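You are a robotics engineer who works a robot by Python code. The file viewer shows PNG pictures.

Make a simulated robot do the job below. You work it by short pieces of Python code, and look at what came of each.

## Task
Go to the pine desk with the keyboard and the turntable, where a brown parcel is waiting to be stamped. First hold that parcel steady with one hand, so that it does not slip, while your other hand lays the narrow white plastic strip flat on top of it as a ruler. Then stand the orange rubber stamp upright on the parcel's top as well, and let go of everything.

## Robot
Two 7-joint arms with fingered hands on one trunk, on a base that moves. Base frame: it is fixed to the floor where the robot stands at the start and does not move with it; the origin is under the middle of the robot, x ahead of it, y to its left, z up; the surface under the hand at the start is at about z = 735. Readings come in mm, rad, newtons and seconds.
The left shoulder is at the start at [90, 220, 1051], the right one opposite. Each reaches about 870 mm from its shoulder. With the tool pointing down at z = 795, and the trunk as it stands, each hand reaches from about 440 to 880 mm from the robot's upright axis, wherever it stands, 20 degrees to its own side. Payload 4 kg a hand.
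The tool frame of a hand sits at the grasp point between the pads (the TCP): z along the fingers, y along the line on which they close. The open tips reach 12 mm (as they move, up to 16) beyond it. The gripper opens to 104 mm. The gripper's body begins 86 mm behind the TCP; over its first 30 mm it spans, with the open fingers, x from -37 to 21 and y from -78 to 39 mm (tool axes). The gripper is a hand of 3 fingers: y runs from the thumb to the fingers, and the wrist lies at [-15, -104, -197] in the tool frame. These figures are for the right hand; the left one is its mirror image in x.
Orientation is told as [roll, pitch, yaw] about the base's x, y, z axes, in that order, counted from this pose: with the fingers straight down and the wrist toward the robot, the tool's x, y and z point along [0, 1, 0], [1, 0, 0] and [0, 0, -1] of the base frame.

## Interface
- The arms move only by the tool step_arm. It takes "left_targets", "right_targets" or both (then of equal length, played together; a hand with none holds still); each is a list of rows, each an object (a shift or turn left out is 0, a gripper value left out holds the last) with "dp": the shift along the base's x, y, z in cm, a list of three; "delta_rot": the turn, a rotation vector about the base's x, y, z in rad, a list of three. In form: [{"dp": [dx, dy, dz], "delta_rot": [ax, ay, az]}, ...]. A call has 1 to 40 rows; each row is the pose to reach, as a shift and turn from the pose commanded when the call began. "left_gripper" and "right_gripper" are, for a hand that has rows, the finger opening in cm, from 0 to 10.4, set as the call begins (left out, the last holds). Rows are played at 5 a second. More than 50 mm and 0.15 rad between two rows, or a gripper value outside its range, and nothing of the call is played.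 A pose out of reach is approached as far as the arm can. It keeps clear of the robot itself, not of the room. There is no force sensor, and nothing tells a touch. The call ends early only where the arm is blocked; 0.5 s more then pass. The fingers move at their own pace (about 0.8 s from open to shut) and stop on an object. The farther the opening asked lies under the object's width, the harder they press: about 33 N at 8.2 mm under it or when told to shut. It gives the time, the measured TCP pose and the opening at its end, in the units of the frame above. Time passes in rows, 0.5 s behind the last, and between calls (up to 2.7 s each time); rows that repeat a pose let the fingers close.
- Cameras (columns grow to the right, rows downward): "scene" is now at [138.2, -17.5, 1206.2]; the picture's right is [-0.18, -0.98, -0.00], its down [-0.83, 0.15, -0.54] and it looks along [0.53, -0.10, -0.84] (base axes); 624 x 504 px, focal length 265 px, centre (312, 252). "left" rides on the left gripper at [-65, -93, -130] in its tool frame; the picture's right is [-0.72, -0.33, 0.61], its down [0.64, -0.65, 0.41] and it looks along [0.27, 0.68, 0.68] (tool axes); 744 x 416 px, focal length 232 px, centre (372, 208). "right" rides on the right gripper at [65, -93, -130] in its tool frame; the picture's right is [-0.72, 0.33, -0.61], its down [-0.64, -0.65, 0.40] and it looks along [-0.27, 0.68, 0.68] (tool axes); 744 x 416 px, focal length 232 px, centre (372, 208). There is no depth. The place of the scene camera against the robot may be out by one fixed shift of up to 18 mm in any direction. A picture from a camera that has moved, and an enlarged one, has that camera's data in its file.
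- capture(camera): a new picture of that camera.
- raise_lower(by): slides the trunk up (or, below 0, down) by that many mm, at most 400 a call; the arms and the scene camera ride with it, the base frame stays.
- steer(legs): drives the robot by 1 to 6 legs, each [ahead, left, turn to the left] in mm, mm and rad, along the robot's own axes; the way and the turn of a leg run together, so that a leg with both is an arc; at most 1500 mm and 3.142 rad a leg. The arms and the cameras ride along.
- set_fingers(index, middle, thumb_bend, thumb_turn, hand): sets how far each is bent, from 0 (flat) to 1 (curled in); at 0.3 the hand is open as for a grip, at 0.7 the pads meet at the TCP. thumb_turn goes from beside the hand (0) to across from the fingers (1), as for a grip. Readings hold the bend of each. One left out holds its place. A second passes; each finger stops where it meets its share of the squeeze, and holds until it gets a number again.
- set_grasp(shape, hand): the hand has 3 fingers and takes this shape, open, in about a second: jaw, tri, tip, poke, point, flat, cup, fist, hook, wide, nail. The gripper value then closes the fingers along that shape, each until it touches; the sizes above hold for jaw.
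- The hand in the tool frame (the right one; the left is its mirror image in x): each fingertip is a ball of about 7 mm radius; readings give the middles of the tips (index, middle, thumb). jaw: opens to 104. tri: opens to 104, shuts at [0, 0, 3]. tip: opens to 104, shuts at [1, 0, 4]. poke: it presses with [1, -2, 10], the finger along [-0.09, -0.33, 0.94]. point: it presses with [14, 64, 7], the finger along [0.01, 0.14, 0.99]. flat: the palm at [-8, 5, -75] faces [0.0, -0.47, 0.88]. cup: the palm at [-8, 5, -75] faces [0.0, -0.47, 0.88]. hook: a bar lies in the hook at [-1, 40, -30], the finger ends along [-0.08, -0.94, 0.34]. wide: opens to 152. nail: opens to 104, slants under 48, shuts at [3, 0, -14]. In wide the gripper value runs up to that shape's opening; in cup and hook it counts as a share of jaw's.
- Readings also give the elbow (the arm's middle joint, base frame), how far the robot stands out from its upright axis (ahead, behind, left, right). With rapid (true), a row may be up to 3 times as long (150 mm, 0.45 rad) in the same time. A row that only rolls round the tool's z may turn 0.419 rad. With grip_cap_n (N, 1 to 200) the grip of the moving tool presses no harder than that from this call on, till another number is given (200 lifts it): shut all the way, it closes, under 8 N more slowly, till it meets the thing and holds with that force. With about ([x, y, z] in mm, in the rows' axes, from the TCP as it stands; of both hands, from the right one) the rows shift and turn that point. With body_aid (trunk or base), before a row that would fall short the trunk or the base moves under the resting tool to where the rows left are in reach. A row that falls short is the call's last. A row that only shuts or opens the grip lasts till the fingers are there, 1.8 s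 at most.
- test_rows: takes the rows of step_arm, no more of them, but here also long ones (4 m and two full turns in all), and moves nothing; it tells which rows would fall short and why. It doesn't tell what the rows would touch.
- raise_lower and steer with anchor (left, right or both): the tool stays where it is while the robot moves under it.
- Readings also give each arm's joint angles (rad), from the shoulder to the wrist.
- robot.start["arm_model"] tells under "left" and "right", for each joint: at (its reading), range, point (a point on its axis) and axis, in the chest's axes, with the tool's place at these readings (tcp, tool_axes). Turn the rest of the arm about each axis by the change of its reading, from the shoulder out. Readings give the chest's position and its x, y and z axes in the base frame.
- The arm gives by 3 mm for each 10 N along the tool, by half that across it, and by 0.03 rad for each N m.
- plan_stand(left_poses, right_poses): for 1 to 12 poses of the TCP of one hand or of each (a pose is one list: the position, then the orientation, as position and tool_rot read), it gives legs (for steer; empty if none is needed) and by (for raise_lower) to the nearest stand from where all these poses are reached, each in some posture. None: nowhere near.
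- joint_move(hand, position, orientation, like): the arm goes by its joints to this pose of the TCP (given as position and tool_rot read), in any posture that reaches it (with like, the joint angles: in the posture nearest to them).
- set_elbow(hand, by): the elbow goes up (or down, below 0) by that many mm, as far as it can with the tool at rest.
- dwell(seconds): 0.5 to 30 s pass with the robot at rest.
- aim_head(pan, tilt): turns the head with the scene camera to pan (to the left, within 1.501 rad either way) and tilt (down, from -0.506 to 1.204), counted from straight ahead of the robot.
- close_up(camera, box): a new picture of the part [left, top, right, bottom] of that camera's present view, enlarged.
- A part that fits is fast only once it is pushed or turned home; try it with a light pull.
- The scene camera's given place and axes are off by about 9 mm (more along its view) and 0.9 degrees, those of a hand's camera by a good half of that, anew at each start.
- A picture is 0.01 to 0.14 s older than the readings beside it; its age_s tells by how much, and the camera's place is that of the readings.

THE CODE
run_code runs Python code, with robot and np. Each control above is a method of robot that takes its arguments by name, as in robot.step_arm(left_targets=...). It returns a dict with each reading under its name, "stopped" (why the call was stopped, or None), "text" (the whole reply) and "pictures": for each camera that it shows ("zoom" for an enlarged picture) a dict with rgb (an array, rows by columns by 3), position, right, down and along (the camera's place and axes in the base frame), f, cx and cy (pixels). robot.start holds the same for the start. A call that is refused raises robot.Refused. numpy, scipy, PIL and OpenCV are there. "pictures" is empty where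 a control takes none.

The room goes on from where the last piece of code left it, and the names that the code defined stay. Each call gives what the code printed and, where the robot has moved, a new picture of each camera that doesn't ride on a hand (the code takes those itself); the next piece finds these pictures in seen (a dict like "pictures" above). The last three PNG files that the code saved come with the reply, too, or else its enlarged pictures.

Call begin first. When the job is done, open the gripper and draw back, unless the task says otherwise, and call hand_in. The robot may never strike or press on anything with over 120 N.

Request:
begin()

```text
The code runs in /workdir/runs/start0.
time_s: 0.0
left_position: [611.1, 32.0, 1055.6]
left_tool_rot: [0.001, 0.002, 0.0]
left_finger_gap: 103.8
left_shape: jaw
left_bend: [0.3, 0.3, 0.3, 0.97]
left_fingertips: [[-6.0, 58.6, 3.0], [11.3, 59.2, 4.3], [0.5, -59.2, 1.8]]
left_joint angles: [1.4, 0.461, -0.476, 1.588, 0.738, -2.014, 0.871]
left_elbow: [409.4, 263.2, 1038.0]
right_position: [456.0, -407.3, 1071.5]
right_tool_rot: [0.0, 0.002, 0.002]
right_finger_gap: 103.5
right_shape: jaw
right_bend: [0.3, 0.3, 0.3, 0.97]
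right_fingertips: [[6.1, 57.9, 2.8], [-11.4, 59.2, 4.3], [0.3, -58.8, 2.3]]
right_joint angles: [0.731, 2.21, -0.424, 1.97, 2.03, -1.073, 0.333]
right_elbow: [40.0, -488.5, 1215.2]
trunk travel left (down, up): [-450.0, 490.0]
robot x, y, heading: [-3.4, -0.1, 0.001]
stands out: [687.0, 329.0, 336.0, 568.0]
chest position: [2.1, -1.2, 1033.6]
chest axes: [[1.0, 0.0, -0.0023], [0.0, 1.0, 0.0015], [0.0023, -0.0015, 1.0]]
head pan, tilt: [-0.182, 0.993]
at 0 s; pictures: scene
```

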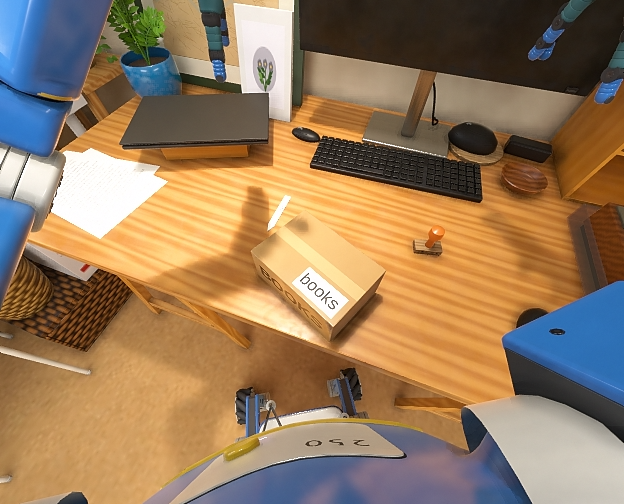

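```python
import numpy as np, json
from PIL import Image
print(robot.start.keys())
print(json.dumps(robot.start['arm_model'],default=str))
p=robot.start['pictures']['scene']
print({k:v for k,v in p.items() if k!='rgb'})
r=robot.close_up(camera='scene',box=[230,170,470,360])
Image.fromarray(r['pictures']['zoom']['rgb']).save('z.png')
print(r['text'])
for c in ['left','right']:
    r=robot.capture(camera=c)
    print(r['text'])
    Image.fromarray(r['pictures'][c]['rgb']).save(c+'.png')
```

```text
dict_keys(['stopped', 'text', 'time_s', 'left_position', 'left_tool_rot', 'left_finger_gap', 'left_shape', 'left_bend', 'left_fingertips', 'left_joint angles', 'left_elbow', 'right_position', 'right_tool_rot', 'right_finger_gap', 'right_shape', 'right_bend', 'right_fingertips', 'right_joint angles', 'right_elbow', 'trunk travel left (down, up)', 'robot x, y, heading', 'stands out', 'chest position', 'chest axes', 'head pan, tilt', 'pictures', 'arm_model'])
{"left": {"at": [1.40063, 0.46129, -0.47613, 1.5879, 0.73793, -2.01341, 0.87057], "range": [[-1.15192, 2.96706], [-0.40143, 2.56563], [-2.56563, 2.56563], [0.03491, 2.51327], [-2.86234, 2.86234], [-2.00713, 2.00713], [-3.00197, 3.00197]], "point": [[67.7, 156.6, 0.8], [88.0, 221.5, 17.1], [181.4, 241.0, 6.6], [406.0, 265.8, 2.6], [456.3, 200.9, 70.8], [500.9, 50.8, 221.9], [534.1, 50.7, 178.1]], "axis": [[0.0007, -0.9558, -0.2941], [0.1673, -0.2898, 0.9424], [-0.973, -0.2027, 0.1104], [0.0647, -0.6985, -0.7127], [-0.2049, 0.6897, -0.6945], [-0.6092, -0.6453, -0.461], [-0.6045, 0.0016, 0.7966]], "slides": [false, false, false, false, false, false, false], "tcp": [606.0, 35.3, 25.1], "tool_axes": [[0.0, 1.0, -0.002], [1.0, 0.0, 0.0034], [0.0034, -0.002, -1.0]]}, "right": {"at": [0.73199, 2.20941, -0.42464, 1.97013, 2.03052, -1.07285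, 0.33318], "range": [[-1.15192, 2.96706], [-0.40143, 2.56563], [-2.56563, 2.56563], [0.03491, 2.51327], [-2.86234, 2.86234], [-2.00713, 2.00713], [-3.00197, 3.00197]], "point": [[67.7, -153.4, 1.3], [81.5, -221.9, 6.5], [60.0, -301.3, 55.9], [38.1, -487.7, 181.9], [140.2, -481.4, 212.5], [346.8, -418.5, 238.7], [380.1, -418.6, 194.9]], "axis": [[-0.0007, -0.9549, 0.297], [-0.7424, -0.1985, -0.6399], [-0.2232, -0.8273, 0.5155], [-0.2697, 0.5607, 0.7829], [0.9498, 0.2887, 0.1205], [0.2617, -0.9442, 0.1997], [0.6042, -0.0011, -0.7968]], "slides": [false, false, false, false, false, false, false], "tcp": [451.9, -403.8, 41.8], "tool_axes": [[-0.0013, 1.0, -0.0023], [1.0, 0.0013, 0.003], [0.003, -0.0023, -1.0]]}}
{'position': array([ 138.2,  -17.5, 1206.2]), 'right': array([-0.18  , -0.9837, -0.0011]), 'down': array([-0.8256,  0.1517, -0.5435]), 'along': array([ 0.5348, -0.097 , -0.8394]), 'f': 265.2, 'cx': 312.0, 'cy': 252.0, 'age_s': 0.027}
2.60 times; it has an f, cx and cy of its own
taken
taken
at 0 s; pictures: z.png, left.png, right.png
```

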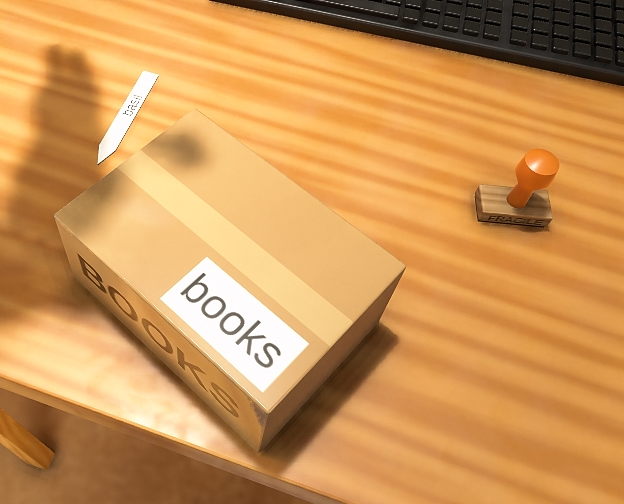

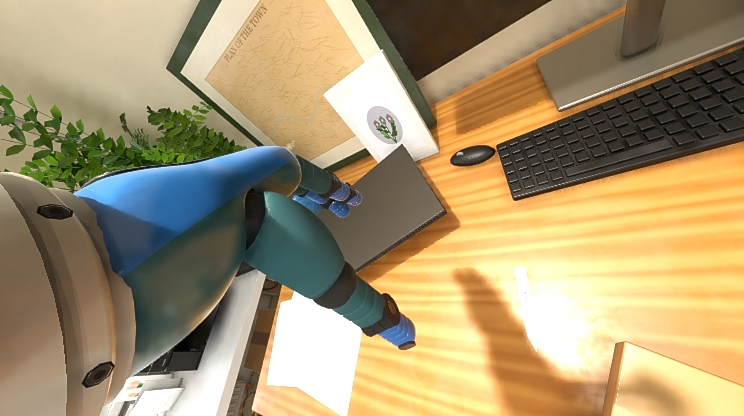

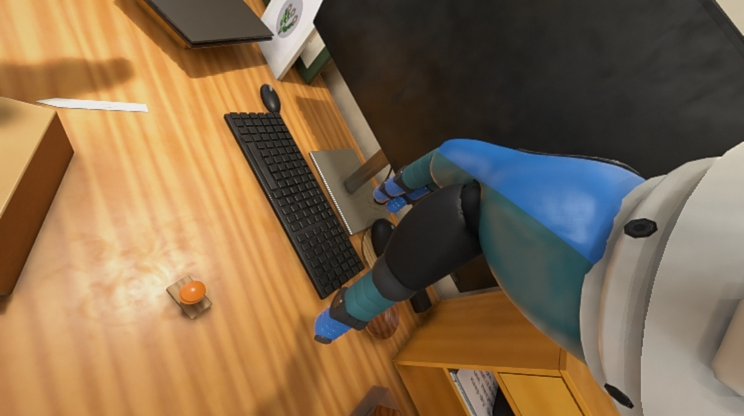

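```python
from scipy.spatial.transform import Rotation as Rot
import cv2
def ray(p,u,v):
    d=np.array(p['along'])+np.array(p['right'])*(u-p['cx'])/p['f']+np.array(p['down'])*(v-p['cy'])/p['f']
    return np.array(p['position'],float),d/np.linalg.norm(d)
def onz(p,u,v,z):
    o,d=ray(p,u,v); return o+d*(z-o[2])/d[2]
def proj(p,X):
    d=np.array(X,float)-p['position']; z=d@p['along']
    return np.array([p['cx']+p['f']*(d@p['right'])/z,p['cy']+p['f']*(d@p['down'])/z])
def tri(obs):
    A=np.zeros((3,3));b=np.zeros(3)
    rs=[ray(*o) for o in obs]
    for o,d in rs:
        M=np.eye(3)-np.outer(d,d);A+=M;b+=M@o
    X=np.linalg.solve(A,b)
    return X,[float(np.linalg.norm(np.cross(X-o,d))) for o,d in rs]
def save(p,n): Image.fromarray(p['rgb']).save(n)
def zoom(cam,box,n=None):
    p=robot.close_up(camera=cam,box=[int(b) for b in box])['pictures']['zoom']
    if n: save(p,n)
    return p
def cap(cam,n=None):
    p=robot.capture(camera=cam)['pictures'][cam]
    if n: save(p,n)
    return p
np.set_printoptions(precision=1,suppress=True)
Z0=zoom('scene',[230,170,470,360])
L0=cap('left');R0=cap('right');S0=cap('scene')
for n,uv in dict(tip=(98,163),e1=(142,71),e2=(159,75),st1=(477,220),st2=(549,227),boxbot=(261,451)).items():
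    print(n,onz(Z0,*uv,735))
print(tri([(Z0,98,163),(R0,37,102)]))
print(tri([(Z0,159,75),(R0,148,111)]))
print(tri([(Z0,197,109),(R0,56,110),(L0,624,342)]))
print(tri([(Z0,538,166),(R0,193,292)]))
ims=[]
for pan in [0.7,-0.9]:
    r=robot.aim_head(pan=pan,tilt=0.6)
    ims.append(cap('scene')['rgb'])
Image.fromarray(np.hstack(ims)).save('look.png')
r=robot.aim_head(pan=-0.1,tilt=0.99)
print(r['text'])
```

```text
tip [511.8  15.2 735. ]
e1 [613.6 -35.6 735. ]
e2 [605.5 -50.7 735. ]
st1 [ 398.  -282.4  735. ]
st2 [ 381.1 -337.   735. ]
boxbot [250.4 -70.  735. ]
(array([534.1,  20.2, 719.2]), [8.462167595748427, 8.462167595748415])
(array([633.3, -48.3, 719.8]), [9.804859004631124, 9.80485900463134])
(array([505.6, -65.3, 807.6]), [10.849922470662543, 10.312592885513341, 0.9084809042955776])
(array([ 424.4, -328. ,  768.8]), [5.992318698957134, 5.992318698957265])
time_s: 5.2
left_position: [610.8, 32.3, 1055.6]
left_tool_rot: [0.001, 0.002, 0.0]
left_finger_gap: 103.8
left_shape: jaw
left_bend: [0.3, 0.3, 0.3, 0.97]
left_fingertips: [[-6.0, 58.6, 3.0], [11.3, 59.2, 4.3], [0.5, -59.2, 1.8]]
left_joint angles: [1.401, 0.461, -0.476, 1.588, 0.738, -2.016, 0.871]
left_elbow: [409.4, 263.2, 1038.0]
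right_position: [456.0, -407.4, 1071.5]
right_tool_rot: [0.002, 0.002, 0.002]
right_finger_gap: 103.5
right_shape: jaw
right_bend: [0.3, 0.3, 0.3, 0.97]
right_fingertips: [[6.1, 57.9, 2.8], [-11.4, 59.2, 4.3], [0.3, -58.8, 2.3]]
right_joint angles: [0.731, 2.208, -0.424, 1.969, 2.032, -1.075, 0.333]
right_elbow: [41.6, -486.4, 1217.0]
trunk travel left (down, up): [-450.0, 490.0]
robot x, y, heading: [-3.4, -0.1, 0.001]
stands out: [687.0, 329.0, 336.0, 568.0]
chest position: [2.2, -1.2, 1033.6]
chest axes: [[1.0, 0.0, -0.0023], [0.0, 1.0, 0.0015], [0.0023, -0.0015, 1.0]]
head pan, tilt: [-0.098, 0.99]
at 5 s; pictures: scene, look.png
```

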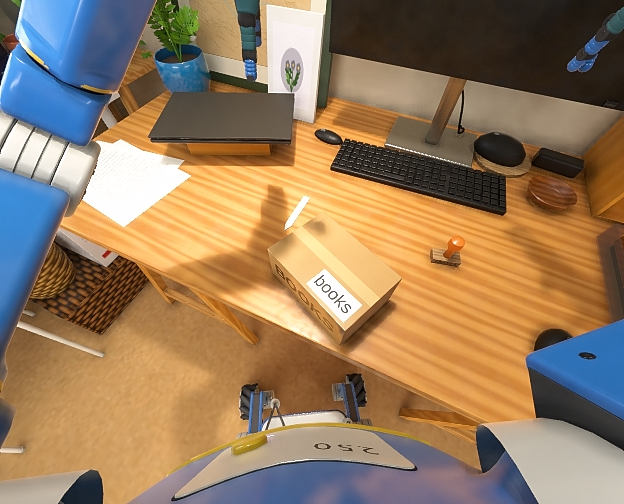

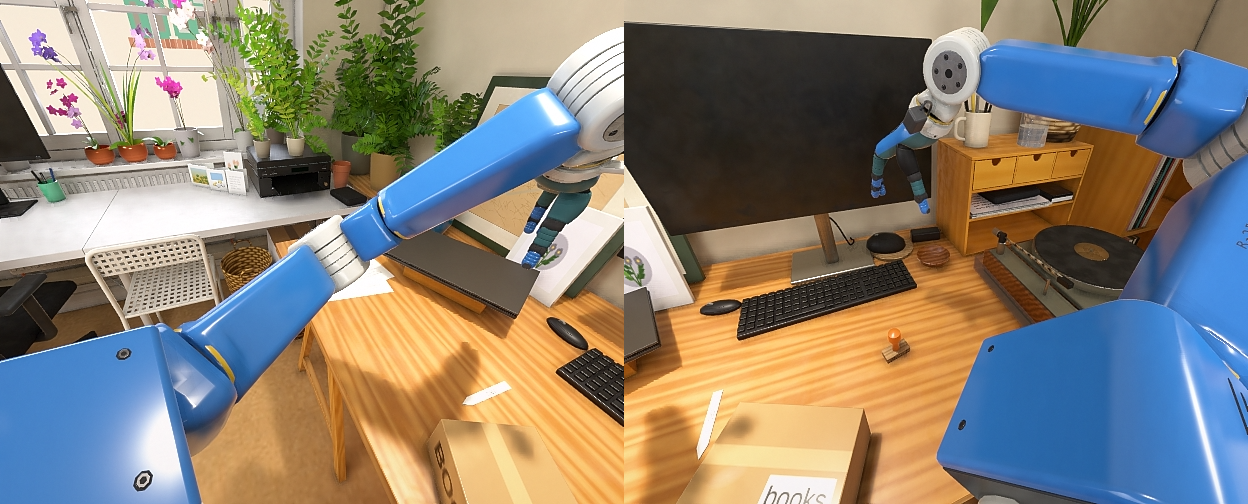

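```python
print('edge',onz(S0,28,241,735),onz(S0,465,402,735))
for z in (800,815,830):
    c=[onz(Z0,*uv,z) for uv in [(55,216),(197,109),(406,267),(268,415)]]
    print(z,c,[round(np.linalg.norm(c[i]-c[(i+1)%4])) for i in range(4)])
ims=[]
for pan in [1.5,-1.5]:
    r=robot.aim_head(pan=pan,tilt=0.9)
    ims.append(cap('scene')['rgb'])
Image.fromarray(np.hstack(ims)).save('look.png')
r=robot.aim_head(pan=-0.1,tilt=0.99)
```

```text
edge [578.3 531.4 735. ] [ 123.4 -255.2  735. ]
800 [array([418.9,  44.7, 800. ]), array([499.4, -70.3, 800. ]), array([ 335.3, -184.6,  800. ]), array([254.5, -71.4, 800. ])] [140, 200, 139, 201]
815 [array([408.6,  42.4, 815. ]), array([486. , -68.3, 815. ]), array([ 328. , -178.5,  815. ]), array([250.2, -69.4, 815. ])] [135, 193, 134, 194]
830 [array([398.2,  40.1, 830. ]), array([472.7, -66.4, 830. ]), array([ 320.7, -172.3,  830. ]), array([245.9, -67.4, 830. ])] [130, 185, 129, 186]
at 12 s; pictures: scene, look.png
```

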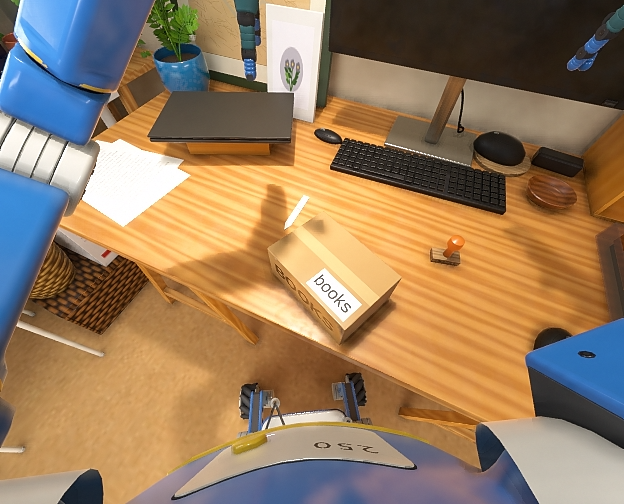

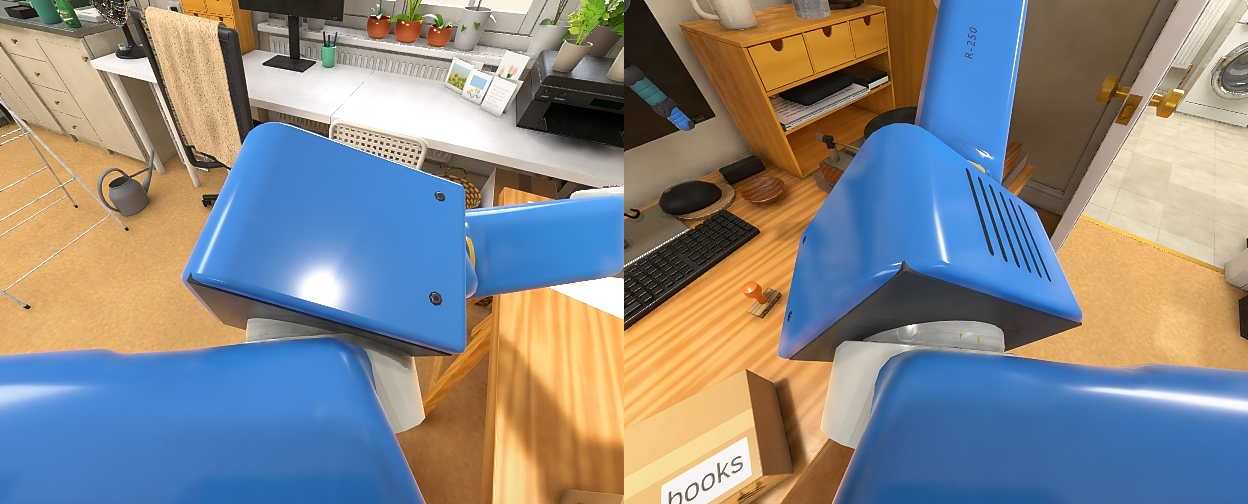

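```python
RT0=np.array([[0,1,0],[1,0,0],[0,0,-1.]]).T
def Rm(rpy): return Rot.from_euler('xyz',rpy).as_matrix()@RT0
def rpy(R): return Rot.from_matrix(R@RT0.T).as_euler('xyz')
d=np.radians
Lp=[[400,10,815,0,0,d(-55)],[400,10,900,0,0,d(-55)]]
Rp=[[565,-15,735,0,0,d(60)],[565,-15,900,0,0,d(60)],[370,-90,815,0,0,d(60)],[400,-310,780,0,0,d(20)],[340,-120,870,0,0,d(45)]]
r=robot.plan_stand(left_poses=Lp,right_poses=Rp);print(r['text'])
for back in (100,150,200,250):
    f=lambda P:[[p[0]+back]+p[1:] for p in P]
    r=robot.plan_stand(left_poses=f(Lp),right_poses=f(Rp));print(back,r['text'])
```

```text
legs: []
by: -100.0
100 legs: [[0.0, 0.0, 0.262]]
by: 0.0
150 legs: [[75.0, 75.0, 0.0]]
by: 0.0
200 legs: [[150.0, 75.0, 0.0]]
by: 0.0
250 legs: [[150.0, 150.0, 0.0], [0.0, 0.0, 0.262]]
by: 0.0
at 12 s; pictures: scene
```

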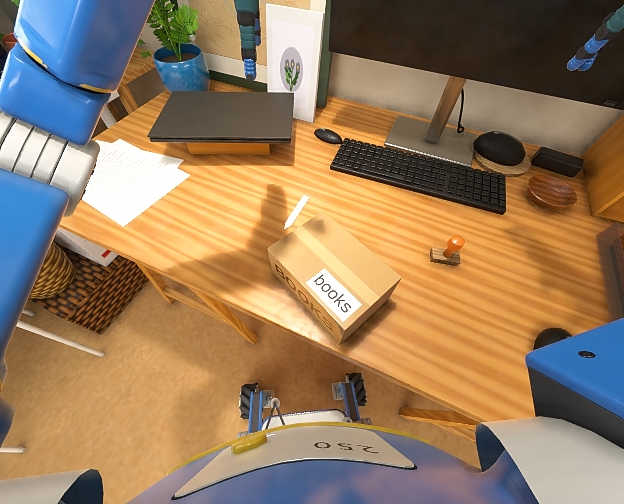

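```python
from scipy.optimize import least_squares
AM=robot.start['arm_model']
def fk(side,q,pts=False):
    m=AM[side];R=np.eye(3);t=np.zeros(3);P=[]
    for i in range(7):
        a=np.array(m['axis'][i]);p=np.array(m['point'][i])
        P.append(R@p+t)
        Ri=Rot.from_rotvec(a*(q[i]-m['at'][i])).as_matrix()
        t=R@(p-Ri@p)+t;R=R@Ri
    out=(R@np.array(m['tcp'])+t,R@np.array(m['tool_axes']).T)
    return out+(np.array(P),) if pts else out
def ik(side,pos,R,chest,q0=None,head=0):
    m=AM[side];rg=np.array(m['range']);q0=np.array(m['at'] if q0 is None else q0)
    q0=np.clip(q0,rg[:,0]+1e-3,rg[:,1]-1e-3)
    Rc=Rot.from_euler('z',head).as_matrix()
    p=Rc.T@(np.array(pos)-chest);Rr=Rc.T@R
    mid=rg.mean(1);hw=(rg[:,1]-rg[:,0])/2
    def f(q):
        a,b=fk(side,q)
        return np.r_[(a-p),300*Rot.from_matrix(b@Rr.T).as_rotvec(),0.6*((q-mid)/hw)**3]
    s=least_squares(f,q0,bounds=(rg[:,0],rg[:,1]))
    return s.x,np.linalg.norm(s.fun[:6]),np.minimum(s.x-rg[:,0],rg[:,1]-s.x)
np.set_printoptions(precision=2,suppress=True,linewidth=170)
for ch in ([0,0,1033],[0,0,933],[-80,0,983],[-80,0,933],[-80,50,933]):
    print('chest',ch)
    for side,PP in (('left',Lp),('right',Rp)):
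        for p in PP:
            q,e,mg=ik(side,p[:3],Rm(p[3:]),np.array(ch,float))
            print(' ',side,np.round(p[:3]),round(np.degrees(p[5])),'err',round(e,1),'q',q,'minmarg',round(mg.min(),2),mg.argmin(),'elbow',np.round(fk(side,q,True)[2][3]+ch))
```

```text
chest [0, 0, 1033]
  left [400  10 815] -55 err 0.0 q [ 1.13  0.98 -1.13  2.38  1.02 -1.11  0.73] minmarg 0.13 3 elbow [ 333.  425. 1002.]
  left [400  10 900] -55 err 0.0 q [ 1.39  1.07 -1.09  2.38  1.31 -1.11  0.74] minmarg 0.13 3 elbow [ 335.  425. 1079.]
  right [565 -15 735] 60 err 0.0 q [ 1.02  0.77 -1.07  1.7   1.24 -0.92  0.02] minmarg 0.81 3 elbow [ 346. -379.  943.]
  right [565 -15 900] 60 err 0.0 q [ 1.36  0.91 -1.07  1.76  1.55 -1.05  0.09] minmarg 0.75 3 elbow [ 362. -386. 1056.]
  right [370 -90 815] 60 err 0.0 q [ 0.62  1.12 -0.63  2.51  1.18 -1.21  0.32] minmarg 0.0 3 elbow [ 234. -486.  938.]
  right [ 400 -310  780] 20 err 0.0 q [-0.1   2.03 -0.34  2.42  0.94 -0.41  0.92] minmarg 0.1 3 elbow [  98. -515. 1165.]
  right [ 340 -120  870] 45 err 42.2 q [ 0.49  0.53 -0.1   2.51  1.11 -2.01  0.33] minmarg 0.0 3 elbow [ 251. -367.  808.]
chest [0, 0, 933]
  left [400  10 815] -55 err 0.0 q [ 1.43  1.08 -1.08  2.37  1.36 -1.11  0.73] minmarg 0.14 3 elbow [334. 424. 992.]
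  left [400  10 900] -55 err 0.0 q [ 1.64  1.13 -1.03  2.28  1.65 -1.14  0.66] minmarg 0.23 3 elbow [ 320.  421. 1051.]
  right [565 -15 735] 60 err 0.0 q [ 1.23  0.87 -1.09  1.77  1.42 -0.99  0.08] minmarg 0.74 3 elbow [ 359. -387.  914.]
  right [565 -15 900] 60 err 0.0 q [ 1.55  0.94 -1.04  1.68  1.73 -1.17  0.06] minmarg 0.83 5 elbow [ 361. -376. 1013.]
  right [370 -90 815] 60 err 0.0 q [ 0.95  1.25 -0.58  2.5   1.54 -1.22  0.4 ] minmarg 0.01 3 elbow [ 260. -490.  927.]
  right [ 400 -310  780] 20 err 0.0 q [ 0.8   2.17 -0.92  2.47  1.61 -0.55  0.42] minmarg 0.04 3 elbow [  43. -501. 1094.]
  right [ 340 -120  870] 45 err 19.0 q [ 0.86  0.74 -0.05  2.51  1.51 -2.01  0.68] minmarg 0.0 3 elbow [ 324. -400.  824.]
chest [-80, 0, 983]
  left [400  10 815] -55 err 0.0 q [ 1.33  1.   -1.16  2.12  1.3  -1.01  0.51] minmarg 0.39 3 elbow [ 266.  414. 1005.]
  left [400  10 900] -55 err 0.0 q [ 1.52  1.05 -1.12  2.08  1.54 -1.07  0.47] minmarg 0.43 3 elbow [ 261.  410. 1063.]
  right [565 -15 735] 60 err 0.0 q [ 1.15  0.66 -1.    1.37  1.42 -1.01 -0.22] minmarg 1.0 5 elbow [ 295. -337.  917.]
  right [565 -15 900] 60 err 0.0 q [ 1.46  0.75 -1.01  1.35  1.66 -1.18 -0.17] minmarg 0.83 5 elbow [ 307. -336. 1021.]
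  right [370 -90 815] 60 err 0.0 q [ 1.02  1.22 -0.86  2.26  1.45 -1.05  0.21] minmarg 0.25 3 elbow [ 197. -478.  976.]
  right [ 400 -310  780] 20 err 0.0 q [ 0.21  1.57 -0.23  2.2   1.31 -0.94  0.43] minmarg 0.31 3 elbow [  41. -541.  986.]
  right [ 340 -120  870] 45 err 0.0 q [ 1.    1.35 -0.66  2.42  1.46 -1.19  0.55] minmarg 0.09 3 elbow [ 165. -499. 1003.]
chest [-80, 0, 933]
  left [400  10 815] -55 err 0.0 q [ 1.45  1.03 -1.14  2.11  1.44 -1.04  0.49] minmarg 0.41 3 elbow [263. 412. 991.]
  left [400  10 900] -55 err 0.0 q [ 1.62  1.06 -1.1   2.02  1.66 -1.12  0.43] minmarg 0.49 3 elbow [ 256.  406. 1040.]
  right [565 -15 735] 60 err 0.0 q [ 1.24  0.7  -1.01  1.39  1.49 -1.06 -0.19] minmarg 0.95 5 elbow [ 301. -340.  899.]
  right [565 -15 900] 60 err 0.0 q [ 1.55  0.76 -1.01  1.29  1.72 -1.24 -0.18] minmarg 0.77 5 elbow [ 307. -327. 1000.]
  right [370 -90 815] 60 err 0.0 q [ 1.16  1.26 -0.86  2.24  1.59 -1.09  0.21] minmarg 0.27 3 elbow [ 199. -477.  960.]
  right [ 400 -310  780] 20 err 0.0 q [ 0.25  1.64 -0.15  2.19  1.45 -1.    0.41] minmarg 0.32 3 elbow [  41. -540.  962.]
  right [ 340 -120  870] 45 err 0.0 q [ 1.19  1.41 -0.7   2.37  1.63 -1.2   0.53] minmarg 0.14 3 elbow [ 163. -496.  994.]
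chest [-80, 50, 933]
  left [400  10 815] -55 err 0.0 q [ 1.53  0.89 -1.2   2.04  1.39 -1.04  0.6 ] minmarg 0.48 3 elbow [290. 419. 999.]
  left [400  10 900] -55 err 0.0 q [ 1.69  0.92 -1.14  1.96  1.61 -1.12  0.52] minmarg 0.56 3 elbow [ 280.  414. 1049.]
  right [565 -15 735] 60 err 0.0 q [ 1.19  0.8  -0.96  1.43  1.54 -1.07 -0.27] minmarg 0.93 5 elbow [ 285. -323.  897.]
  right [565 -15 900] 60 err 0.0 q [ 1.51  0.86 -0.99  1.33  1.77 -1.26 -0.25] minmarg 0.75 5 elbow [ 293. -311.  997.]
  right [370 -90 815] 60 err 0.0 q [ 0.96  1.36 -0.66  2.24  1.68 -1.12  0.05] minmarg 0.28 3 elbow [ 160. -452.  947.]
  right [ 400 -310  780] 20 err 0.0 q [ 0.27  1.96 -0.37  2.11  1.76 -0.66  0.17] minmarg 0.4 3 elbow [  15. -471. 1053.]
  right [ 340 -120  870] 45 err 0.0 q [ 0.91  1.52 -0.43  2.35  1.72 -1.21  0.35] minmarg 0.16 3 elbow [ 118. -469.  979.]
at 12 s; pictures: none, as the robot has not moved
```

```python
ST={}
def upd(r):
    ST.update({k:v for k,v in r.items() if k not in('pictures','text')}); return r
def brief(r,sides=('left','right')):
    upd(r)
    s='t=%.1f stopped=%s'%(r['time_s'],r['stopped'])
    for h in sides:
        if h+'_position' in r:
            s+='\n %s pos %s rot(deg) %s gap %s q %s elbow %s'%(h,r[h+'_position'],np.round(np.degrees(r[h+'_tool_rot']),1),r[h+'_finger_gap'],r[h+'_joint angles'],r[h+'_elbow'])
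    print(s)
for i in range(2):
    r=robot.steer(legs=[[-70,0,0]]);brief(r,());print(r['robot x, y, heading'],r['chest position'])
    if r['stopped']:break
print(r['text'])
```

```text
t=13.9 stopped=None
[-69.9, 1.7, -0.007] [-65.9, -1.8, 1035.1]
t=15.6 stopped=None
[-139.3, 0.1, -0.008] [-138.3, -1.2, 1034.0]
time_s: 15.6
left_position: [470.5, 30.2, 1055.1]
left_tool_rot: [0.001, 0.006, -0.004]
left_finger_gap: 103.8
left_shape: jaw
left_bend: [0.3, 0.3, 0.3, 0.97]
left_fingertips: [[-6.0, 58.6, 3.0], [11.3, 59.2, 4.3], [0.5, -59.2, 1.8]]
left_joint angles: [1.401, 0.461, -0.476, 1.587, 0.738, -2.014, 0.869]
left_elbow: [268.0, 264.0, 1035.6]
right_position: [315.3, -408.2, 1070.8]
right_tool_rot: [0.003, 0.006, -0.003]
right_finger_gap: 103.5
right_shape: jaw
right_bend: [0.3, 0.3, 0.3, 0.97]
right_fingertips: [[6.1, 57.9, 2.8], [-11.4, 59.2, 4.3], [0.3, -58.8, 2.3]]
right_joint angles: [0.731, 2.208, -0.424, 1.969, 2.03, -1.075, 0.333]
right_elbow: [-98.3, -490.8, 1213.2]
trunk travel left (down, up): [-450.0, 490.0]
robot x, y, heading: [-139.3, 0.1, -0.008]
stands out: [689.0, 338.0, 336.0, 568.0]
chest position: [-138.3, -1.2, 1034.0]
chest axes: [[1.0, -0.0046, -0.0041], [0.0046, 1.0, 0.0016], [0.0041, -0.0016, 1.0]]
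head pan, tilt: [-0.099, 0.991]
at 16 s; pictures: scene
```

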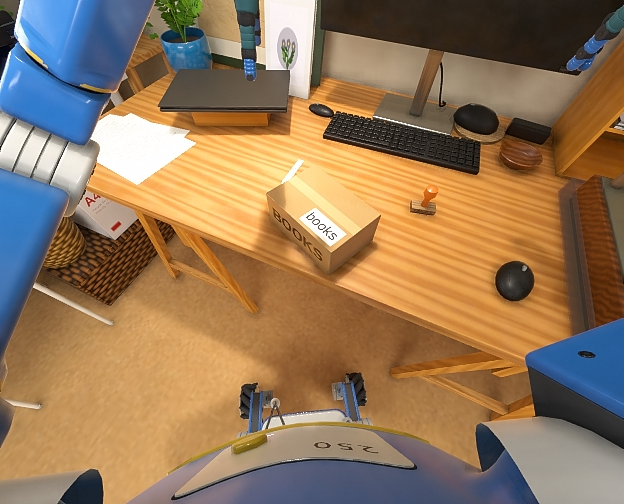

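```python
CMD={}
def sync(side):
    CMD[side]=(np.array(ST[side+'_position'],float),Rm(ST[side+'_tool_rot']))
sync('left');sync('right')
def mkrows(side,wps,step=25,astep=0.09,hold=0):
    p0,R0_=CMD[side];rows=[];pp,RR=p0,R0_
    for p,R in wps:
        p=np.array(p,float);R=RR if R is None else R
        rv=Rot.from_matrix(R@RR.T).as_rotvec()
        n=max(1,int(np.ceil(max(np.linalg.norm(p-pp)/step,np.linalg.norm(rv)/astep)-1e-6)))
        for i in range(1,n+1):
            s=i/n
            Ri=Rot.from_rotvec(rv*s).as_matrix()@RR
            rows.append(dict(dp=((pp+(p-pp)*s-p0)/10).tolist(),delta_rot=Rot.from_matrix(Ri@R0_.T).as_rotvec().tolist()))
        pp,RR=p,R
    rows+= [rows[-1]]*hold
    return rows,(pp,RR)
def go(side,wps,step=25,astep=0.09,grip=None,hold=0,test=True,quiet=False,**kw):
    rows,end=mkrows(side,wps,step,astep,hold)
    assert len(rows)<=40,len(rows)
    a={side+'_targets':rows}
    if test:
        t=robot.test_rows(**a)['text']
        if not quiet: print('test:',t)
    if grip is not None: a[side+'_gripper']=grip/10
    r=robot.step_arm(**a,**kw);upd(r)
    if not quiet or r['stopped']: brief(r,(side,))
    if r['stopped']: sync(side); print(r['text'])
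    else: CMD[side]=end
    return r
def Y(a,pitch=0,roll=0): return Rm([d(roll),d(pitch),d(a)])
rows,_=mkrows('left',[([400,200,1000],Y(-50))]);print(robot.test_rows(left_targets=rows))
rows,_=mkrows('right',[([430,-200,1000],Y(30))]);print(robot.test_rows(right_targets=rows))
```

```text
{'stopped': None, 'text': 'every row is in reach\nleft fingertips at the last pose, as now bent (base frame): [[430.0, 153.0, 999.0], [444.0, 163.0, 998.0], [360.0, 246.0, 999.0]]', 'every row is in reach': '', 'left fingertips at the last pose, as now bent (base frame)': [[430.0, 153.0, 999.0], [444.0, 163.0, 998.0], [360.0, 246.0, 999.0]], 'pictures': {}}
{'stopped': None, 'text': 'every row is in reach\nright fingertips at the last pose, as now bent (base frame): [[474.0, -166.0, 1000.0], [484.0, -180.0, 999.0], [376.0, -229.0, 1000.0]]', 'every row is in reach': '', 'right fingertips at the last pose, as now bent (base frame)': [[474.0, -166.0, 1000.0], [484.0, -180.0, 999.0], [376.0, -229.0, 1000.0]], 'pictures': {}}
at 16 s; pictures: scene
```

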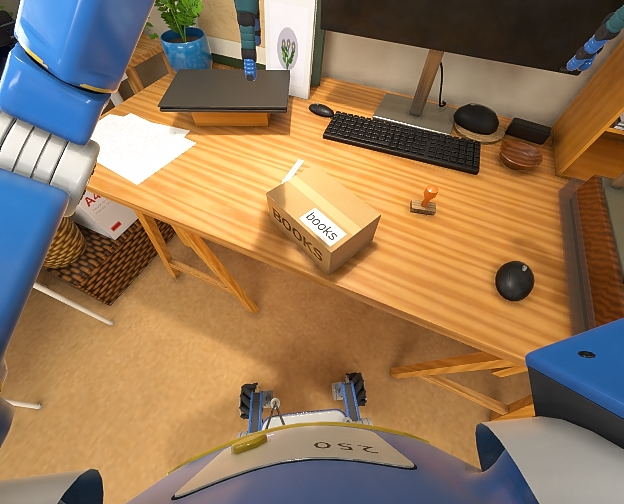

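```python
V={}
def view(side,name,fn=None):
    p=cap(side,fn or name+'.png')
    p['tcp']=np.array(ST[side+'_position'],float);p['R']=Rm(ST[side+'_tool_rot']);p['side']=side
    V[name]=p;return p
go('left',[([400,200,1000],Y(-50))])
go('right',[([430,-200,1000],Y(30))])
view('left','l1');view('right','r1')
print({k:v for k,v in V['r1'].items() if k!='rgb'})
```

```text
test: every row is in reach
left fingertips at the last pose, as now bent (base frame): [[430.0, 153.0, 999.0], [444.0, 163.0, 998.0], [360.0, 246.0, 999.0]]
t=18.8 stopped=None
 left pos [397.5, 200.7, 1002.3] rot(deg) [  0.2  -0.2 -50.1] gap 103.8 q [0.932, 1.028, -0.215, 1.874, 1.525, -1.641, -0.005] elbow [158.4, 457.5, 988.3]
test: every row is in reach
right fingertips at the last pose, as now bent (base frame): [[474.0, -166.0, 1000.0], [484.0, -180.0, 999.0], [376.0, -229.0, 1000.0]]
t=21.9 stopped=None
 right pos [426.8, -200.3, 1001.5] rot(deg) [-0.3 -0.1 30. ] gap 103.5 q [1.114, 1.189, -0.531, 1.88, 1.449, -1.454, 0.354] elbow [148.9, -473.8, 1047.0]
{'position': array([ 315.5, -190.7, 1130.8]), 'right': array([ 0.64, -0.46,  0.62]), 'down': array([-0.24, -0.88, -0.4 ]), 'along': array([ 0.73,  0.11, -0.68]), 'f': 232.5, 'cx': 372.0, 'cy': 208.0, 'age_s': 0.025, 'tcp': array([ 426.8, -200.3, 1001.5]), 'R': array([[-0.5 ,  0.87,  0.  ],
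       [ 0.87,  0.5 , -0.  ],
       [-0.  ,  0.  , -1.  ]]), 'side': 'right'}
at 22 s; pictures: scene, l1.png, r1.png
```

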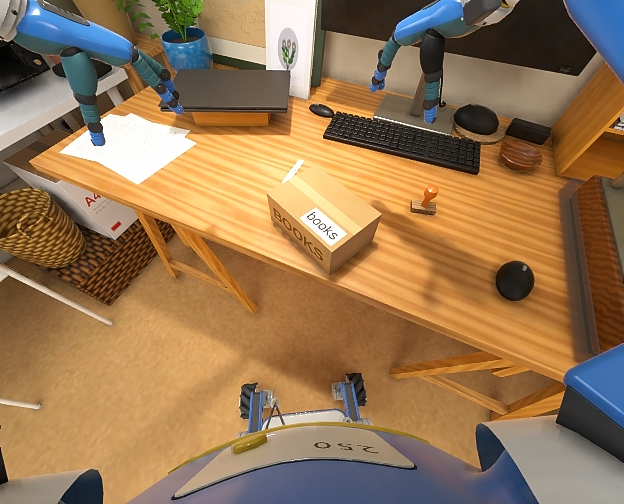

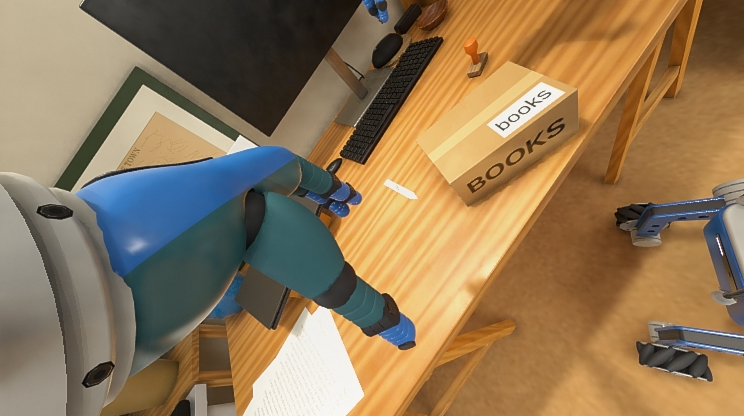

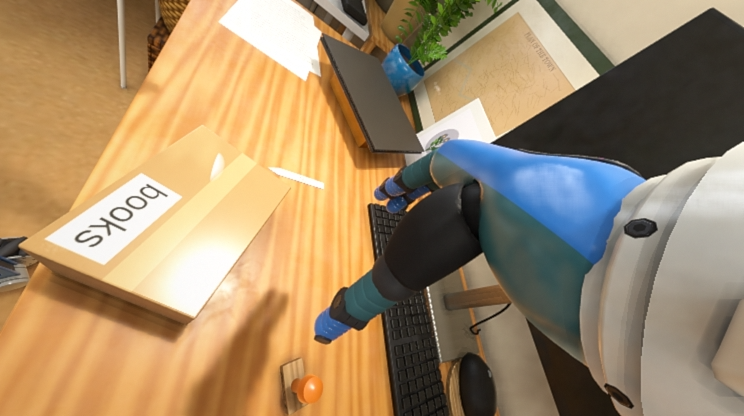

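```python
go('right',[([570,-50,940],Y(60))],quiet=True);view('right','r2')
go('right',[([540,-150,920],Y(10))],quiet=True);view('right','r3')
go('right',[([440,-340,920],Y(25))],quiet=True);view('right','r4')
brief(ST)
```

```text
t=29.3 stopped=None
 left pos [396.2, 200.3, 1002.3] rot(deg) [  0.2  -0.2 -50.1] gap 103.8 q [0.932, 1.035, -0.218, 1.878, 1.531, -1.635, -0.002] elbow [161.4, 454.6, 991.8]
 right pos [435.7, -339.5, 921.9] rot(deg) [ 0.  -0.3 24.8] gap 103.8 q [0.749, 1.436, -0.457, 1.796, 1.55, -1.173, 0.082] elbow [62.2, -523.6, 1040.2]
at 29 s; pictures: scene, r2.png, r3.png, r4.png
```

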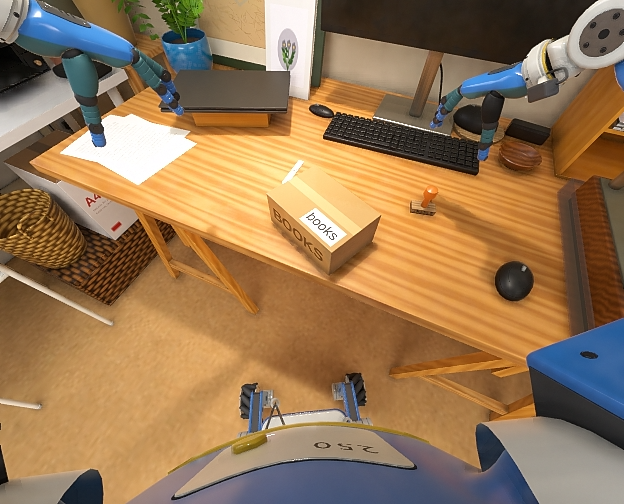

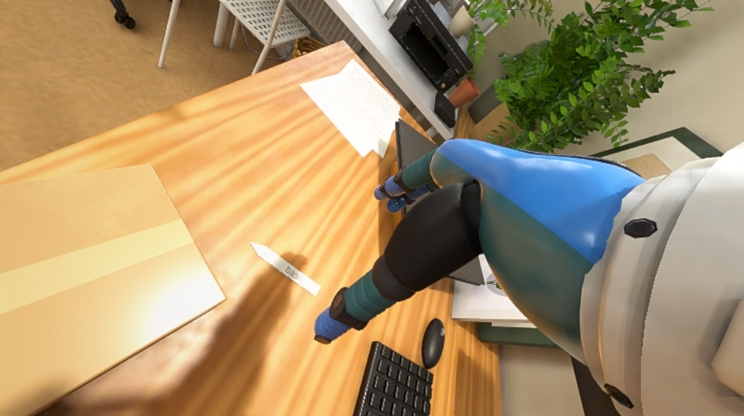

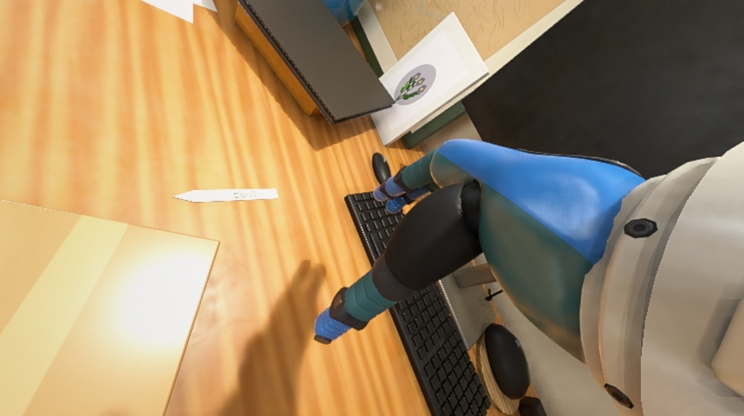

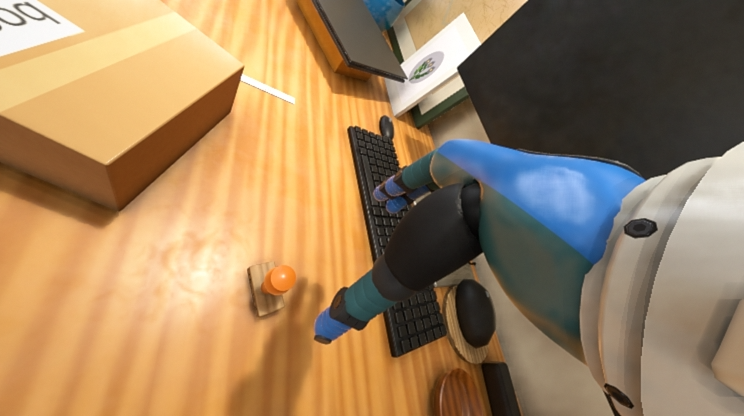

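```python
def zview(side,name,box):
    p=zoom(side,box,name+'.png')
    if side!='scene':
        p['tcp']=np.array(ST[side+'_position'],float);p['R']=Rm(ST[side+'_tool_rot'])
    p['side']=side;V[name]=p;return p
zview('right','r4z',[205,240,345,330])
zview('scene','s1z',[380,165,470,235])
go('right',[([360,-390,860],Y(25))],quiet=True);view('right','r5')
brief(ST)
```

```text
t=30.8 stopped=None
 left pos [396.2, 200.6, 1002.4] rot(deg) [  0.2  -0.4 -50. ] gap 103.8 q [0.942, 1.035, -0.218, 1.871, 1.534, -1.641, -0.002] elbow [158.6, 459.4, 989.2]
 right pos [356.7, -390.9, 863.0] rot(deg) [ 0.  -0.3 24.8] gap 103.8 q [0.208, 1.862, -0.316, 1.979, 1.862, -0.71, -0.101] elbow [-38.1, -533.7, 1121.8]
at 31 s; pictures: scene, r4z.png, s1z.png, r5.png
```

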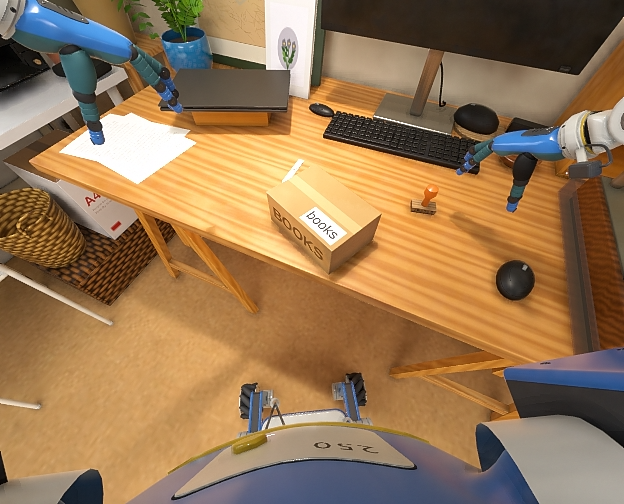

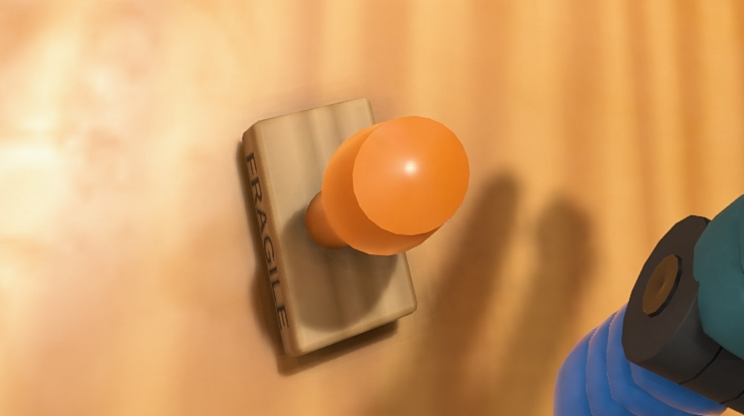

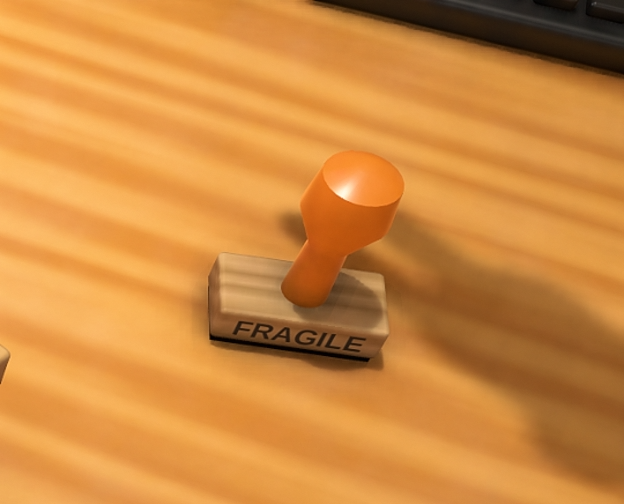

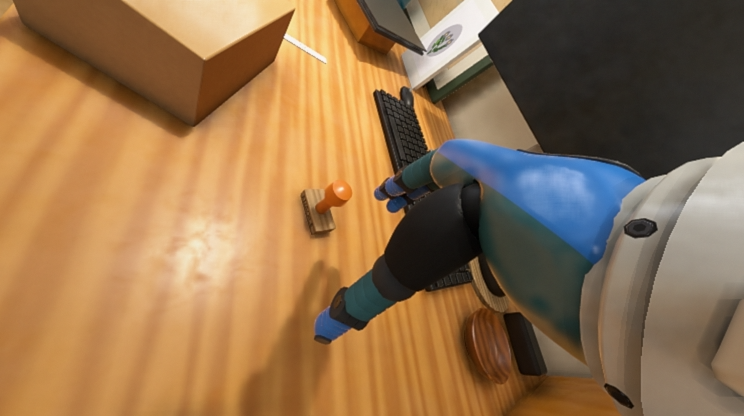

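```python
zview('right','r5z',[265,165,405,250])
OBS={
'r1':dict(A=(204,124),B=(290.5,187.5),C=(193,319),D=(19,245),E1=(323.5,183),E2=(323.5,188.5),La=(140.5,173.5),Lb=(182,196),Lc=(101,267),Ld=(45.5,239),P1=(219,22),P2=(306,80),KB=(368,204),LT=(374,152)),
'r2':dict(A=(150,164),B=(226,299),T=(250,243),E1=(320.5,286.5),E2=(315,295.5),P1=(300,84),P2=(363,156),KB=(374,341),DC=(344,41)),
'r3':dict(B=(220,241),T=(173,197),E1=(276,188.5),E2=(278,198.5),P2=(193,23),KB=(345,196),LT=(333,123)),
'r4':dict(B=(244,67),C=(106,164),Cb=(118,210),Bb=(231,111),E1=(294.5,98),E2=(294.5,103.5),Lb=(84,31),KB=(348,128),LT=(404,82)),
'r5':dict(B=(295,9),C=(204,60),Cb=(194,126),Bb=(276,60),E1=(326,58.5),E2=(326.5,63.5),KB=(374,91),LT=(424,55)),
}
def nomcam(p):
    return np.array(p['position'],float),np.array([p['right'],p['down'],p['along']]).T
def corr(p,x):
    o,C=nomcam(p)
    return o+C@x[:3], C@Rot.from_rotvec(x[3:]/1000).as_matrix()
def pj(p,x,X):
    o,C=corr(p,x);v=C.T@(X-o);return np.array([p['cx']+p['f']*v[0]/v[2],p['cy']+p['f']*v[1]/v[2]])
def BA(OBS,extra=None):
    names=sorted({n for o in OBS.values() for n in o})
    names=[n for n in names if sum(n in o for o in OBS.values())>=2]
    X0=[tri([(V[v],*o[n]) for v,o in OBS.items() if n in o])[0] for n in names]
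    sides=['right','left','scene']
    def f(z,detail=False):
        cs={s:z[6*i:6*i+6] for i,s in enumerate(sides)};X=dict(zip(names,z[18:].reshape(-1,3)));res=[];det={}
        for v,o in OBS.items():
            for n,uv in o.items():
                if n in X:
                    e=(pj(V[v],cs[V[v]['side']],X[n])-uv)*232/V[v]['f'];res+=list(e/0.7);det[v,n]=e
        if detail: return cs,X,det
        for s in sides:
            k=2.5 if s=='scene' else 1
            res+=list(cs[s][:3]/(4*k))+list(cs[s][3:]/(7*min(k,1.7)))
        if extra: res+=extra(X,cs)
        return np.array(res)
    s=least_squares(f,np.r_[np.zeros(18),np.ravel(X0)],loss='soft_l1')
    return f(s.x,True)
cs,X,det=BA(OBS)
print(cs)
for n in X:print(n,X[n])
print({k:e for k,e in det.items() if np.linalg.norm(e)>1})
```

```text
{'right': array([ 0.84,  6.02, -1.03,  0.79,  0.05, -5.97]), 'left': array([-0., -0., -0.,  0., -0.,  0.]), 'scene': array([-0.,  0.,  0.,  0., -0., -0.])}
A [423.42  38.45 823.57]
B [503.95 -72.24 818.6 ]
Bb [504.75 -72.62 735.28]
C [ 342.48 -188.65  821.67]
Cb [ 342.89 -187.68  734.08]
E1 [638.21 -41.99 732.42]
E2 [629.85 -55.34 732.46]
KB [ 731.37 -121.65  737.49]
LT [859.46  12.73 733.23]
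Lb [372.07 -57.34 820.37]
P1 [575.79 390.19 727.32]
P2 [740.48 258.03 730.43]
T [533.34  15.28 721.16]
{('r1', 'C'): array([ 0.97, -0.9 ]), ('r1', 'LT'): array([1.38, 2.82]), ('r3', 'LT'): array([ 0.85, -1.58]), ('r4', 'C'): array([-2.26,  0.94]), ('r4', 'LT'): array([-50.2 ,   1.23]), ('r5', 'LT'): array([-47.85,  -0.73])}
at 31 s; pictures: r5z.png
```

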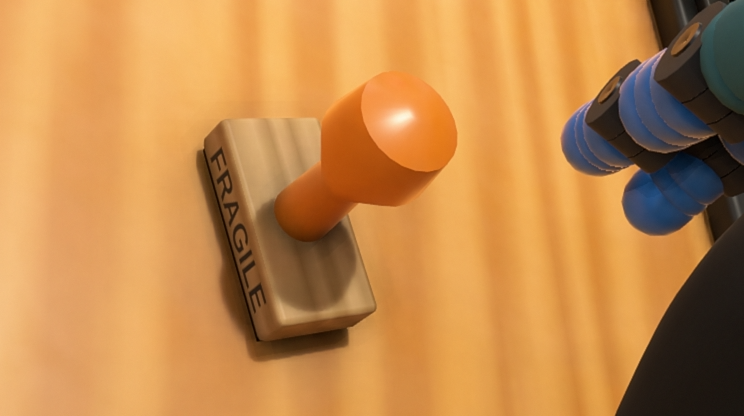

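```python
for v in OBS: OBS[v].pop('LT',None)
for nm,Z in (('S0z',Z0),): Z['side']='scene';V[nm]=Z
OBS['l1']=dict(A=(450,184),B=(417,140),C=(510,61),D=(578,89),Ab=(469,205),T=(418,199),E1=(384,184),E2=(388,179),La=(504,138),Lb=(487,123),Lc=(541,82),Ld=(565,91),KB=(362,164))
OBS['r4z']=dict(SA=(257,121),SB=(367,98),SC=(416,311),SD=(299,354),K=(411,174))
OBS['r5z']=dict(SA=(222,119),SB=(317,118),SC=(376,309),SD=(277,325),K=(409,121))
OBS['s1z']=dict(SA=(221,310),SB=(220,254),SC=(384,274),SD=(388,335),K=(363,178))
OBS['S0z']=dict(A=(55,216),B=(197,109),C=(406,267),D=(268,415),Db=(261,451),Cb=(379,322),T=(98,163),E1=(142,71),E2=(159,75),La=(161,298),Lb=(207,257),Lc=(309,343),Ld=(265,393),K=(541,163))
cs,X,det=BA(OBS)
print(cs)
for n in X:print(n,X[n])
print({k:e for k,e in det.items() if np.linalg.norm(e)>1})
p=V['r5z']
for t in ST['right_fingertips']:
    W=p['tcp']+p['R']@np.array(t);print(t,pj(p,np.zeros(6),W),pj(p,cs['right'],W), np.linalg.norm(W-p['position']))
```

```text
{'right': array([ 0.48,  7.92, -1.06,  5.25,  0.31, -1.8 ]), 'left': array([ 4.27,  1.29, -1.39, -0.28,  8.58, -0.88]), 'scene': array([  0.77, -16.46,  -8.33,  -0.83,   5.54, -11.05])}
A [422.96  39.56 821.24]
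B [503.2  -72.77 819.93]
Bb [504.3  -72.92 736.86]
C [ 342.27 -188.34  821.04]
Cb [ 342.6  -187.94  734.81]
D [261.7  -76.73 821.37]
E1 [637.09 -42.02 734.15]
E2 [628.46 -55.61 734.35]
K [ 423.25 -330.32  800.35]
KB [ 730.11 -121.39  738.87]
La [345.56 -24.48 822.34]
Lb [371.4  -59.61 823.17]
Lc [ 297.78 -111.83  821.21]
Ld [274.65 -77.33 824.13]
P1 [575.41 389.95 730.31]
P2 [735.71 252.76 737.11]
SA [ 418.06 -298.86  746.39]
SB [ 444.73 -306.97  746.66]
SC [ 428.49 -361.69  747.5 ]
SD [ 401.03 -353.62  746.47]
T [530.43  11.43 733.  ]
{('r1', 'A'): array([-0.74,  1.21]), ('r1', 'C'): array([ 0.91, -0.92]), ('r1', 'Lb'): array([0.98, 0.79]), ('r4', 'C'): array([-2.3 ,  0.73]), ('r4', 'E2'): array([-1.11,  0.31]), ('l1', 'B'): array([-1.24,  0.29]), ('l1', 'C'): array([-1.63, -0.21]), ('l1', 'La'): array([ 1.25, -0.27]), ('l1', 'Lb'): array([-0.09,  1.02]), ('l1', 'Lc'): array([ 1.68, -0.24]), ('S0z', 'Lc'): array([0.67, 1.52])}
[6.1, 57.9, 2.8] [612.64 175.79] [609.45 138.79] 207.48253977812234
[-11.4, 59.2, 4.3] [675.13 235.31] [671.62 199.43] 214.99343883077745
[0.3, -58.8, 2.3] [350.38 860.11] [345.83 792.55] 149.92852464100514
at 31 s; pictures: none, as the robot has not moved
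```

```python
go('right',[([380,-360,930],Y(30)),([500,-120,930],Y(59.5))],quiet=True)
r=robot.set_grasp(shape='nail',hand='right');upd(r)
print(r['right_finger_gap'],r['right_fingertips'],r['right_bend'])
for g in (48,36,28,16,2):
    r=go('right',[CMD['right']],grip=g,hold=3,quiet=True)
    print(g,r['right_finger_gap'],r['right_fingertips'],r['right_bend'])
r=go('right',[CMD['right']],grip=28,hold=3,quiet=True)
brief(r)
view('right','r6')
zoom('scene',[280,20,480,160],'z.png');
```

```text
103.2 [[1.9, 57.7, 3.0], [-8.7, -3.6, -44.5], [0.3, -58.8, 2.3]] [0.31, 0.92, 0.3, 0.97]
48 48.8 [[0.8, 31.0, -14.4], [-8.3, -3.6, -46.5], [1.4, -32.0, -14.2]] [0.6, 0.93, 0.38, 1.0]
36 35.5 [[1.8, 25.6, -13.8], [-8.3, -3.6, -46.5], [1.2, -25.7, -15.3]] [0.67, 0.93, 0.47, 1.0]
28 28.4 [[2.1, 20.6, -13.1], [-8.3, -3.6, -46.5], [2.7, -22.1, -14.6]] [0.71, 0.93, 0.5, 1.0]
16 15.5 [[3.3, 14.5, -13.1], [-8.4, -3.6, -48.1], [1.7, -14.7, -15.7]] [0.73, 0.93, 0.5, 1.0]
2 0.2 [[4.0, 2.0, -14.6], [-9.5, -3.6, -52.6], [3.4, -7.0, -14.6]] [0.77, 0.96, 0.51, 1.0]
t=45.9 stopped=None
 left pos [396.9, 201.0, 1001.5] rot(deg) [  0.1  -0.5 -50.1] gap 103.8 q [0.942, 1.035, -0.216, 1.874, 1.536, -1.642, 0.0] elbow [158.6, 459.4, 989.2]
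 right pos [495.9, -120.4, 933.5] rot(deg) [ 0.1 -0.4 59.5] gap 28.0 q [1.194, 0.874, -0.691, 1.477, 1.566, -1.344, -0.281] elbow [214.9, -395.6, 1011.7]
at 46 s; pictures: scene, r6.png, z.png
```

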